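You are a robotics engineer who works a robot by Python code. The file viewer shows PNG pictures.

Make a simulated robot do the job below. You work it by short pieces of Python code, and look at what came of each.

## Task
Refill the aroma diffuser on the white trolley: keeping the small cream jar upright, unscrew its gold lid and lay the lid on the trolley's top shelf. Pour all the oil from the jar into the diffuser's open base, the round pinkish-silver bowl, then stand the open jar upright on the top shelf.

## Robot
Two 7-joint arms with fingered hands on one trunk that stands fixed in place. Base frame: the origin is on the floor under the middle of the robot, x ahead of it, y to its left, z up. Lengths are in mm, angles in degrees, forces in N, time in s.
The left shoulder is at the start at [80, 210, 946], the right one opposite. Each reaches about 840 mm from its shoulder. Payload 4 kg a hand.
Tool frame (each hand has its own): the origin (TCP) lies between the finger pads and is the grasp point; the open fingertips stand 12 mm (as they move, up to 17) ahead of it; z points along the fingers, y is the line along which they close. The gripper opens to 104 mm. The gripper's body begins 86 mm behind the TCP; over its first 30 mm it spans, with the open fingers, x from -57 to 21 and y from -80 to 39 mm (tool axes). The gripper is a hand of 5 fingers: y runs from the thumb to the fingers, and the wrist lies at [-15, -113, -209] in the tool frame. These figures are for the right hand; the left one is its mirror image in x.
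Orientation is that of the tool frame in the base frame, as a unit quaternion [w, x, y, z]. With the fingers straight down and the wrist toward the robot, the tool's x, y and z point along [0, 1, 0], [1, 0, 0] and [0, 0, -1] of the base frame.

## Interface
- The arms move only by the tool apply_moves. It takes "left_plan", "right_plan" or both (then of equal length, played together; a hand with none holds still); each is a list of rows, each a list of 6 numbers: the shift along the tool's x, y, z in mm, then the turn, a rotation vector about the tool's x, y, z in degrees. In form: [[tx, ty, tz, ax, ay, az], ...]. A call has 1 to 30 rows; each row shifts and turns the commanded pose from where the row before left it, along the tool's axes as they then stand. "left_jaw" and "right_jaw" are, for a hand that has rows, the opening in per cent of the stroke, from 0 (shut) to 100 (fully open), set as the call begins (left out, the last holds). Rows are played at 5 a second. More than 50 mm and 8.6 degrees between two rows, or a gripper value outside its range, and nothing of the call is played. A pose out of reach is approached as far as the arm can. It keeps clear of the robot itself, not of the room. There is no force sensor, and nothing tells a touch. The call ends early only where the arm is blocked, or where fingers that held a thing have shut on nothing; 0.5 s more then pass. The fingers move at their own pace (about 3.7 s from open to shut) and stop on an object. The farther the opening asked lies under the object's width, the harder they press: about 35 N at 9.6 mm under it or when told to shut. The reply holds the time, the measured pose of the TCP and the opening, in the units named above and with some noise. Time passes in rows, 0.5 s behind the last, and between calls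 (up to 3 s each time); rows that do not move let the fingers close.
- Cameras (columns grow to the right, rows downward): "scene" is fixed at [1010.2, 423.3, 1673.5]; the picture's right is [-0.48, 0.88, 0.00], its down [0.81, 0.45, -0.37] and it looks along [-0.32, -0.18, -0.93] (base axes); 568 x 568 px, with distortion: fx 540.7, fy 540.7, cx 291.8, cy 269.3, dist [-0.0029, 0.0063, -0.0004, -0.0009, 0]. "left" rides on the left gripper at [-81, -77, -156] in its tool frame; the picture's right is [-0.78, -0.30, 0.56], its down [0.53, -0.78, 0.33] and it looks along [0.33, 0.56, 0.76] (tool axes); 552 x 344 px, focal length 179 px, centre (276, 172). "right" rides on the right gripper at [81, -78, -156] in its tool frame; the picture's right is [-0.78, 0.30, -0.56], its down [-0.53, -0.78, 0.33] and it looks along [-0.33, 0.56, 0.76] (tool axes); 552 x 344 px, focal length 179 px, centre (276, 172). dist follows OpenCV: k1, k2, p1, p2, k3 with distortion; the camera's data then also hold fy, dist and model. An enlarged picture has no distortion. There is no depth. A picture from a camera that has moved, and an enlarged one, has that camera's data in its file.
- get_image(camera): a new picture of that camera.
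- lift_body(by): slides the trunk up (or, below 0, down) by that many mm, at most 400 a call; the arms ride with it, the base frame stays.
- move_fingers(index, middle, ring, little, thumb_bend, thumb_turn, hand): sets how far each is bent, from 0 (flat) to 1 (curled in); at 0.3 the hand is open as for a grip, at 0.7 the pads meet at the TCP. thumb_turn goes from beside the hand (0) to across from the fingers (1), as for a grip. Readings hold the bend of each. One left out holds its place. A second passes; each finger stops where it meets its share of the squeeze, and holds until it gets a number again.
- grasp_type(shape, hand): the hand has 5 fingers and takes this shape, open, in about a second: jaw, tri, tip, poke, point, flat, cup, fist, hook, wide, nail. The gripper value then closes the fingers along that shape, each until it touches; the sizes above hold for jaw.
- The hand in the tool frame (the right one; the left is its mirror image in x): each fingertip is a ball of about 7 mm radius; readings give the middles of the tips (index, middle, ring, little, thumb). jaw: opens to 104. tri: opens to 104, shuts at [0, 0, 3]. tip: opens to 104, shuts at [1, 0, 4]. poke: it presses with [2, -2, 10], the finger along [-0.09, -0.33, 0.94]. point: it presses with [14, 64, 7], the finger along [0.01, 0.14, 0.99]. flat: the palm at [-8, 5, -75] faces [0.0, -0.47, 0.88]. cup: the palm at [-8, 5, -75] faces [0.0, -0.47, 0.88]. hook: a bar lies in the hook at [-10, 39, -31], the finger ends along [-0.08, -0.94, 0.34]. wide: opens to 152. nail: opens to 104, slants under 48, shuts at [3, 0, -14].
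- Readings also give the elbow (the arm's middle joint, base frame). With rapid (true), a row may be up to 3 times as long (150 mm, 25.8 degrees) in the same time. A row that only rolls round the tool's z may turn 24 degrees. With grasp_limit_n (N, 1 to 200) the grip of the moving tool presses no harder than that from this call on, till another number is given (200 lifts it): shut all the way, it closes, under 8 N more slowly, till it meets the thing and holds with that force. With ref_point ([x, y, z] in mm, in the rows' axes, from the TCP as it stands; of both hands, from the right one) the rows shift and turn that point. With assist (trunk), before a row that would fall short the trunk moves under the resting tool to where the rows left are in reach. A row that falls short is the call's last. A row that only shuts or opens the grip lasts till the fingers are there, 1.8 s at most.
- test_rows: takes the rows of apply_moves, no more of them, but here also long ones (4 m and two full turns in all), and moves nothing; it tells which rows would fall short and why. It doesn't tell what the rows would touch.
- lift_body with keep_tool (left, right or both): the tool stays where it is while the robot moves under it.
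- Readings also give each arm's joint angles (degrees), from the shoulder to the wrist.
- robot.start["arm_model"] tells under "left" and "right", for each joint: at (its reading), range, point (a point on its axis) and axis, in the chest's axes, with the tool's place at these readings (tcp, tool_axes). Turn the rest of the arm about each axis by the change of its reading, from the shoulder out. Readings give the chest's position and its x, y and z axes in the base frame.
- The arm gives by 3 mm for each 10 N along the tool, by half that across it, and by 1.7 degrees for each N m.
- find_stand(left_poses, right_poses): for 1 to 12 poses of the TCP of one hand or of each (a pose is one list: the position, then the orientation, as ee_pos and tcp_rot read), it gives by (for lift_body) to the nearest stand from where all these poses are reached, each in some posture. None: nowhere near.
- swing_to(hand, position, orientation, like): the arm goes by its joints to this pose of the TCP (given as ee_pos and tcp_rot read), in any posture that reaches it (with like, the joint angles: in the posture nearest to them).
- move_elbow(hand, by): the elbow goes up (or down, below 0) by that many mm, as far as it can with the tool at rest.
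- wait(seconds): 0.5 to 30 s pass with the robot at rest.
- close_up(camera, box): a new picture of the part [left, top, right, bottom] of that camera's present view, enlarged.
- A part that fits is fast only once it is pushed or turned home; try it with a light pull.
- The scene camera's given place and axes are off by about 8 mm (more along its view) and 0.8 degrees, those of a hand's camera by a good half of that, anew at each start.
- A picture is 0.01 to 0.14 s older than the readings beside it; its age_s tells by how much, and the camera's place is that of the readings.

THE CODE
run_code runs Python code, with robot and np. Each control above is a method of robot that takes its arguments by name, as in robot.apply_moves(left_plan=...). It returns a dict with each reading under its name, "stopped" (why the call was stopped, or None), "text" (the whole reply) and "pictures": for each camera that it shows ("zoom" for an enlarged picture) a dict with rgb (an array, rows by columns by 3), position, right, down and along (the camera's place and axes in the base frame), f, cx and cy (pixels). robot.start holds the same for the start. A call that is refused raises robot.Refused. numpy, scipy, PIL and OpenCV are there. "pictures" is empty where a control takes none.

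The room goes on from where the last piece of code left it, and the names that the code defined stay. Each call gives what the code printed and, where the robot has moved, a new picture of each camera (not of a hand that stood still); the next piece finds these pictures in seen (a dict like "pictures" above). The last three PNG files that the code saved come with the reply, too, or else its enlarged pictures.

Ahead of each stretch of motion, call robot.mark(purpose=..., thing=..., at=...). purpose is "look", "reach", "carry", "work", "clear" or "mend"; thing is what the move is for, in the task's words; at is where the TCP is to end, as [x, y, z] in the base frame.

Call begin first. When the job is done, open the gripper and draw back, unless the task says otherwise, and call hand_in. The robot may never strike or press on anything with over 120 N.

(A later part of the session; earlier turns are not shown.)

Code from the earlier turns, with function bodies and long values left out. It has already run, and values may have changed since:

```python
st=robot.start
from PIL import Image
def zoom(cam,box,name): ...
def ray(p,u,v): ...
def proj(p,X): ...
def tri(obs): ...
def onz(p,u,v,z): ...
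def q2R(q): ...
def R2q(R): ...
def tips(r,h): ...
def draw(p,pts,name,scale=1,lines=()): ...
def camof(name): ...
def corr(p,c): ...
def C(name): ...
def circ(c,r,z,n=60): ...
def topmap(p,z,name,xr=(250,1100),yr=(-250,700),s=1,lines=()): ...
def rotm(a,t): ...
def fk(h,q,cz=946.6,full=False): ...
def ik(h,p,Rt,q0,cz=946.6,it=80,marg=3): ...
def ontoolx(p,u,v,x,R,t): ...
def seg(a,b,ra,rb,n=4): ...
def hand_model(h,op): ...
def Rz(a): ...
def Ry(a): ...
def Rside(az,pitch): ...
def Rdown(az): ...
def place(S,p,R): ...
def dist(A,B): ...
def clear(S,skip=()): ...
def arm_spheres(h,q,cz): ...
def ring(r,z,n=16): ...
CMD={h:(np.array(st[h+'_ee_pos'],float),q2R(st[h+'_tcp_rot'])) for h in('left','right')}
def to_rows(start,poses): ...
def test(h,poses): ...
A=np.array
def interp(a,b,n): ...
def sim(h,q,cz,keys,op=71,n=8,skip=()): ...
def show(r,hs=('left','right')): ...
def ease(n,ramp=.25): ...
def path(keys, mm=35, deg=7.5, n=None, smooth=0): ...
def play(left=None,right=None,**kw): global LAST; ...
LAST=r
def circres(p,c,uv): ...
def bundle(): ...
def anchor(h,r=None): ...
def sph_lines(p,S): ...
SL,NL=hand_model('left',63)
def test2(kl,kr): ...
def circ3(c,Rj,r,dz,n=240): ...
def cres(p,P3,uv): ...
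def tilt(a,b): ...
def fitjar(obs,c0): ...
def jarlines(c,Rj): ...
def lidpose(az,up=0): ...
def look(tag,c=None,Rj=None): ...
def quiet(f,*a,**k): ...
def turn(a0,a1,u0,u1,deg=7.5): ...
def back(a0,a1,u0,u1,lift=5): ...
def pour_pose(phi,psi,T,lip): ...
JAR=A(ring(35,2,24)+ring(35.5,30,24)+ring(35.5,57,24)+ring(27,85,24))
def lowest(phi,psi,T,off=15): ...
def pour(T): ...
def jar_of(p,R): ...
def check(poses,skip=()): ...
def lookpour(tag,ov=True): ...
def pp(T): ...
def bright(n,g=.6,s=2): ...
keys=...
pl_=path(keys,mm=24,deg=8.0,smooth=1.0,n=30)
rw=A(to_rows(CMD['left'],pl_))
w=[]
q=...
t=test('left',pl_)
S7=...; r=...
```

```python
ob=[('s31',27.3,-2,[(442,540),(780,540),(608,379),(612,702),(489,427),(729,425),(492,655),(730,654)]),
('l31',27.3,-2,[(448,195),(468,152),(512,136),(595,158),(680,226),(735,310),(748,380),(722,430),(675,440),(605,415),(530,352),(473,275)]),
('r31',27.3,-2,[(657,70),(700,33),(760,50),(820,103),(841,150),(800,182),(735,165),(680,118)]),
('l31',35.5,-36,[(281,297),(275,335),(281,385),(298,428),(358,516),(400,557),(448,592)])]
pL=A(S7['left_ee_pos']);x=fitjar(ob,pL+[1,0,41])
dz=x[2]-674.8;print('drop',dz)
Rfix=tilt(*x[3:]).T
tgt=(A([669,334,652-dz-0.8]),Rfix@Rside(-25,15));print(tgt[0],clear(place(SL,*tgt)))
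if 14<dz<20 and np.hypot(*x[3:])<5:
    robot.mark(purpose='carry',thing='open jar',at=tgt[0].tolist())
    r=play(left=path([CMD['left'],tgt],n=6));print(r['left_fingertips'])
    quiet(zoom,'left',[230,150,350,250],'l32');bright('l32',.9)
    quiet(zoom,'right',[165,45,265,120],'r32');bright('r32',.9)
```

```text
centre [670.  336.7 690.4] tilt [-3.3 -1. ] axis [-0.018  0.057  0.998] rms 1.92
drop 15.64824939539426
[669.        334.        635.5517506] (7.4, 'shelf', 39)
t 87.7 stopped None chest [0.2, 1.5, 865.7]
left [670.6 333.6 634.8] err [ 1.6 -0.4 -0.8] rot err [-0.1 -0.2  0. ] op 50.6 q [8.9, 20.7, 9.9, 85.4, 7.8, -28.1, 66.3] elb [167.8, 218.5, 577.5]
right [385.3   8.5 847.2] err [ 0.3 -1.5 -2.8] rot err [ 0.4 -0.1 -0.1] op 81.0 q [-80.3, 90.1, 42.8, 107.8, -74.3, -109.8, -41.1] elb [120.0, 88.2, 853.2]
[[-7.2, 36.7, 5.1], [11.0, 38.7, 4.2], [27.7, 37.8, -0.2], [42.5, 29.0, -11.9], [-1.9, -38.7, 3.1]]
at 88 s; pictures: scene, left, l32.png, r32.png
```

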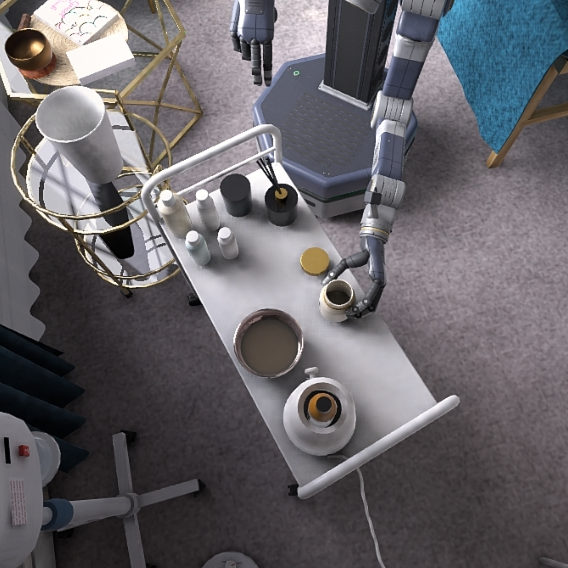

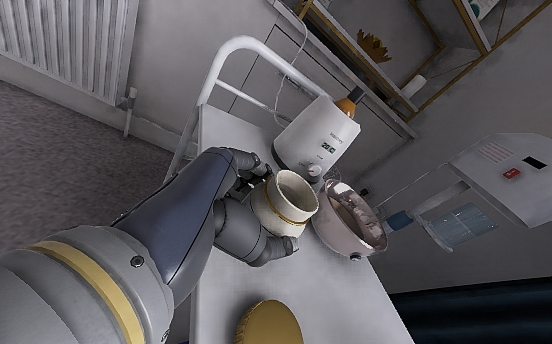

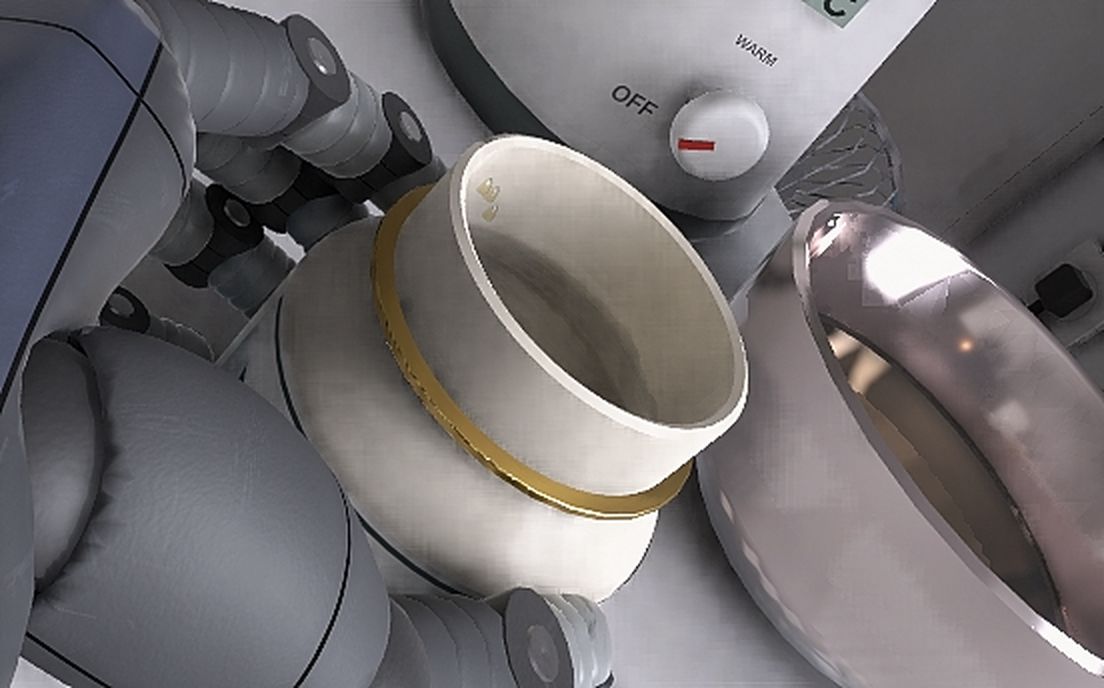

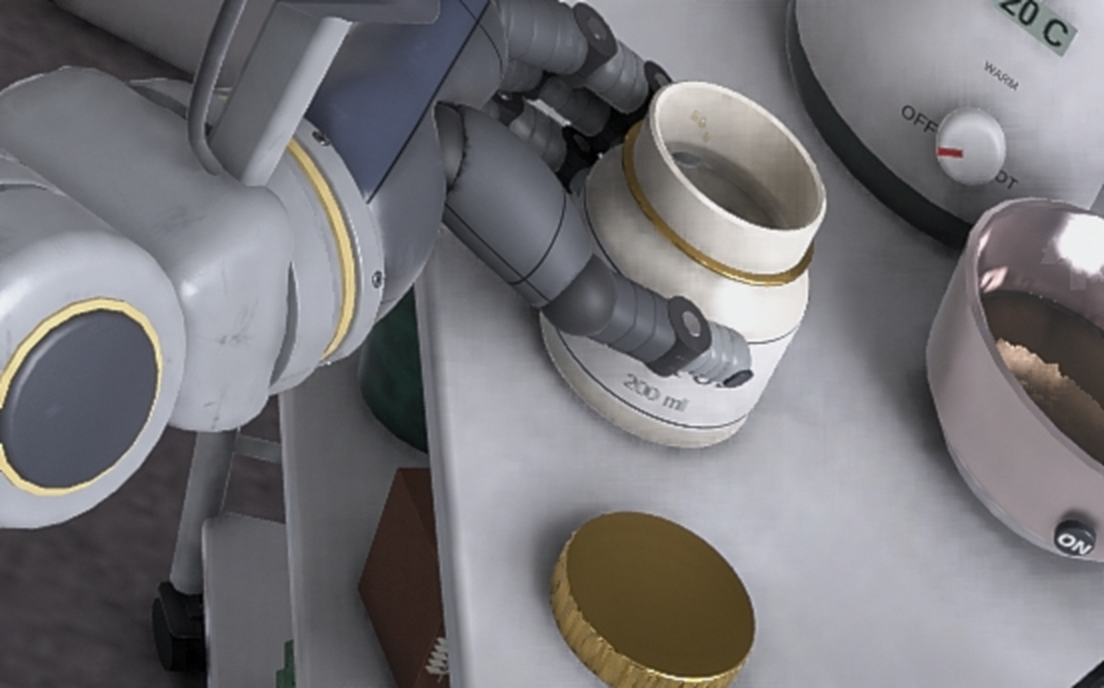

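```python
end=(A([515,405,715.]),Rside(-25,15))
pl_=path([CMD['left'],(A([590,371,662.]),Rside(-25,15)),end],mm=22,smooth=1)
t=test('left',pl_);print(t.split('\n')[0])
robot.mark(purpose='clear',thing='open jar',at=end[0].tolist())
r=play(left=[CMD['left']]*2,left_jaw=100)
if r['left_opening']>92 and 'every row' in t:
    r=play(left=pl_)
quiet(zoom,'scene',[215,235,385,405],'s33');bright('s33',.8)
quiet(zoom,'right',[165,35,335,195],'r33');bright('r33',.9)
a=robot.get_image(camera='scene')['pictures']['scene']['rgb'];b=st['pictures']['scene']['rgb']
Image.fromarray(np.hstack([a,np.clip(np.abs(a.astype(int)-b)*4,0,255).astype(np.uint8)])).save('diff.png')
```

```text
every row is in reach
t 89.5 stopped None chest [0.2, 1.5, 865.6]
left [670.4 333.7 634.7] err [ 1.4 -0.3 -0.9] rot err [-0.3 -0.2  0.2] op 96.6 q [8.9, 20.6, 9.9, 85.4, 7.8, -28.2, 66.3] elb [167.8, 218.5, 577.5]
right [385.3   8.5 847.2] err [ 0.3 -1.5 -2.8] rot err [ 0.2 -0.1 -0.1] op 81.0 q [-80.3, 90.1, 42.8, 107.8, -74.3, -109.8, -41.1] elb [120.0, 88.2, 853.2]
t 92.4 stopped None chest [1.1, 1.3, 865.4]
left [515.9 403.7 713.5] err [ 0.9 -1.3 -1.5] rot err [-0.1  0.1  0.1] op 96.5 q [26.9, 10.0, 16.2, 115.0, 35.4, -55.3, 48.9] elb [110.9, 221.0, 567.2]
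right [385.3   8.5 847.2] err [ 0.3 -1.5 -2.8] rot err [ 0.2 -0.1 -0.1] op 81.0 q [-80.2, 90.1, 42.9, 107.7, -74.3, -109.8, -41.1] elb [119.6, 87.1, 850.1]
at 94 s; pictures: scene, left, s33.png, r33.png, diff.png
```

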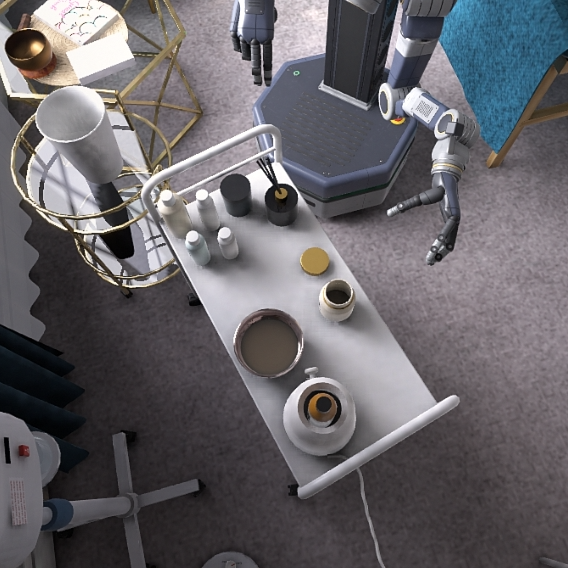

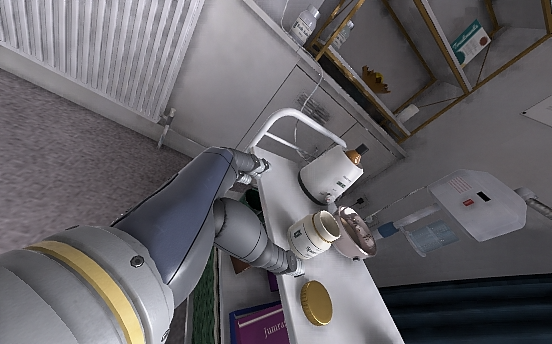

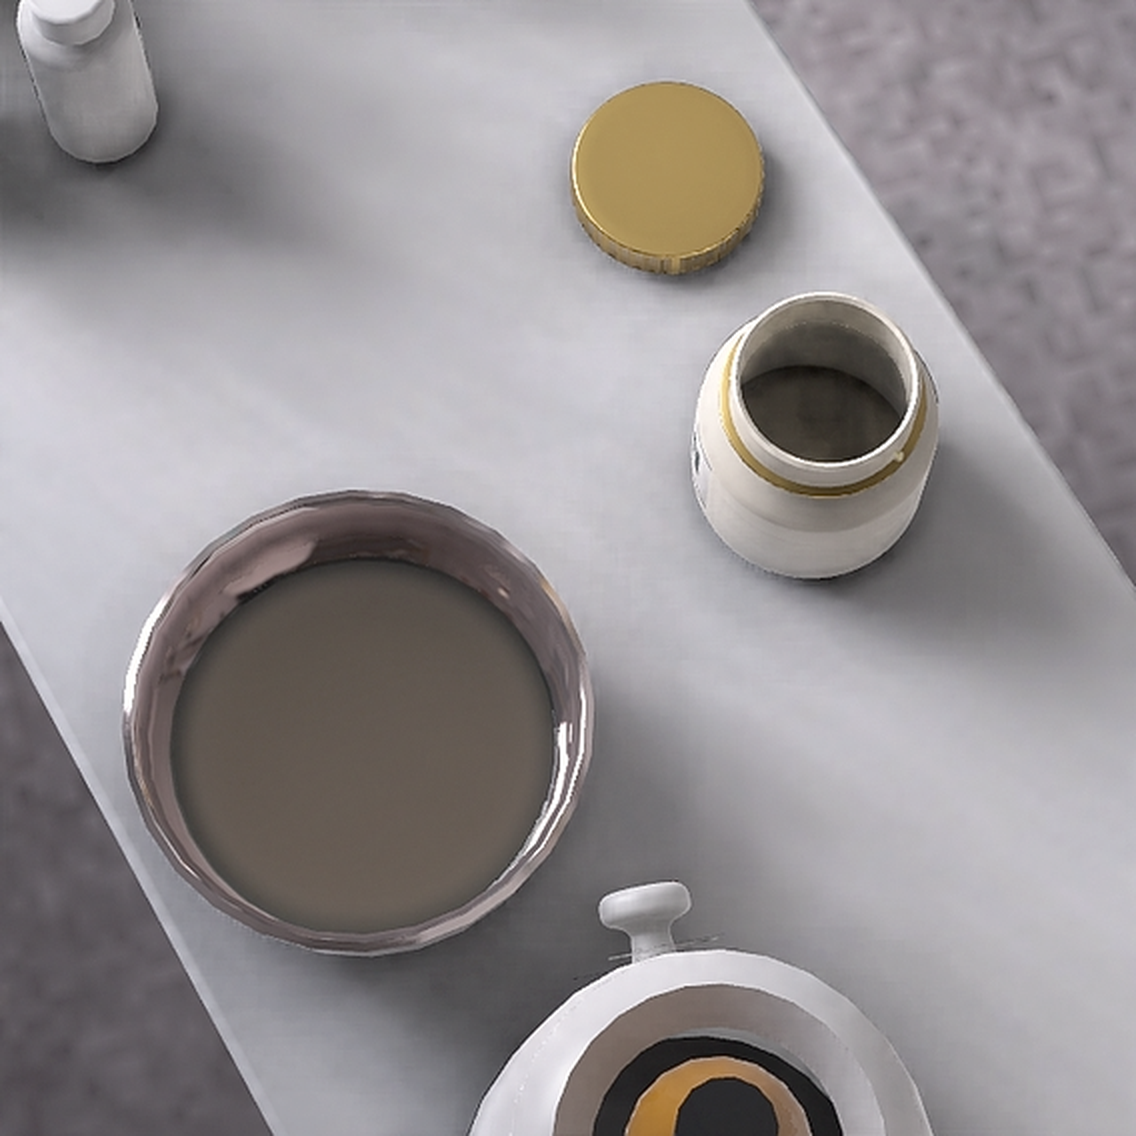

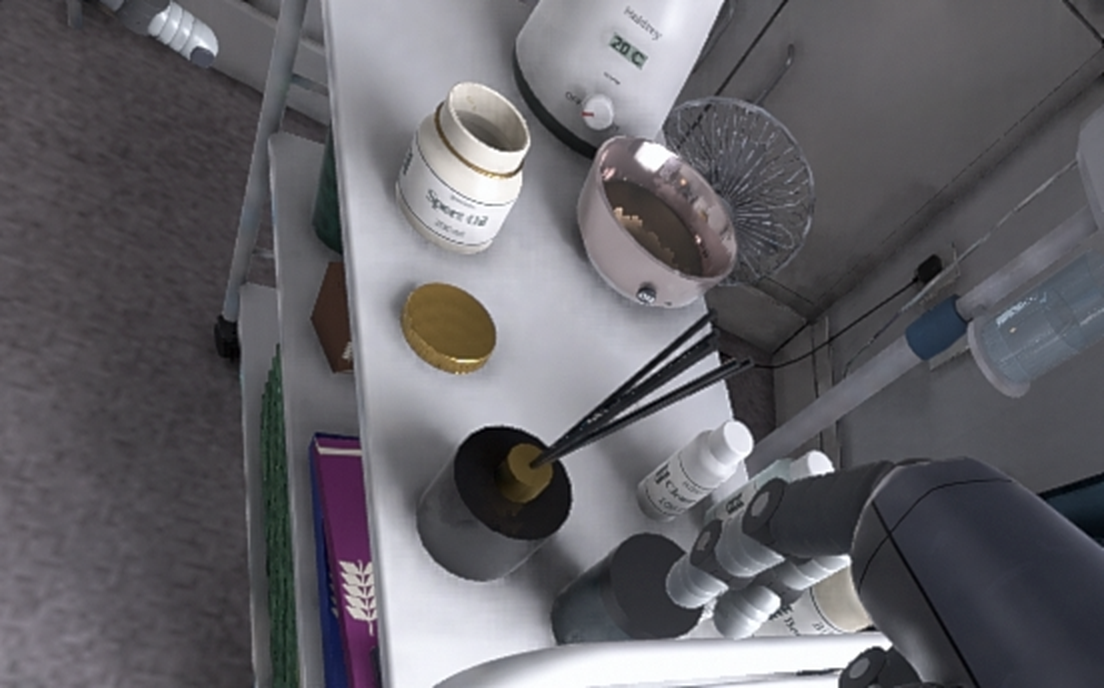

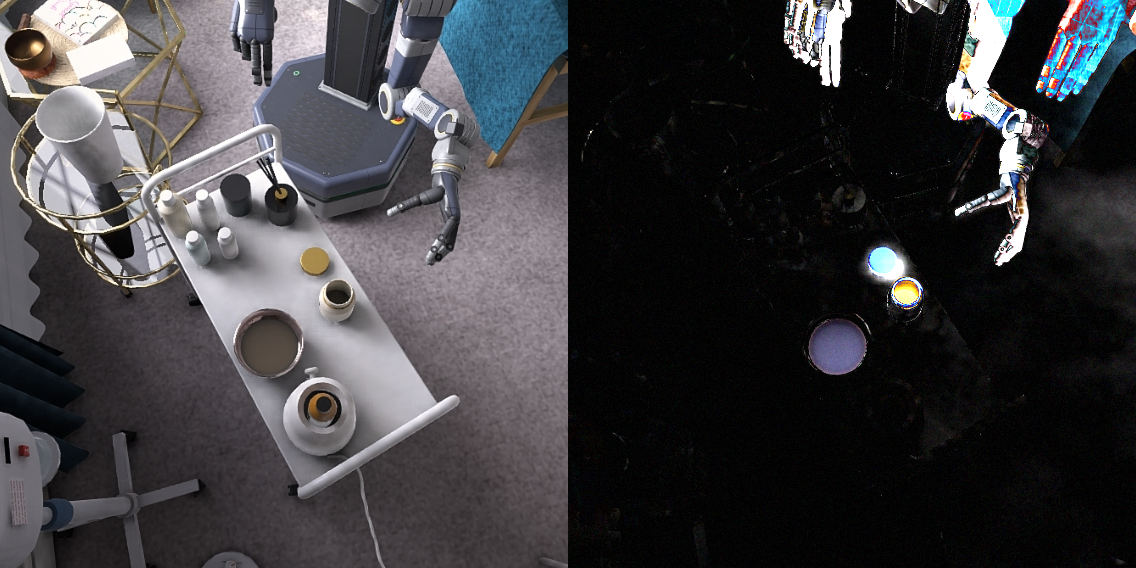

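Request:
hand_in()

```text
Handed in.
```

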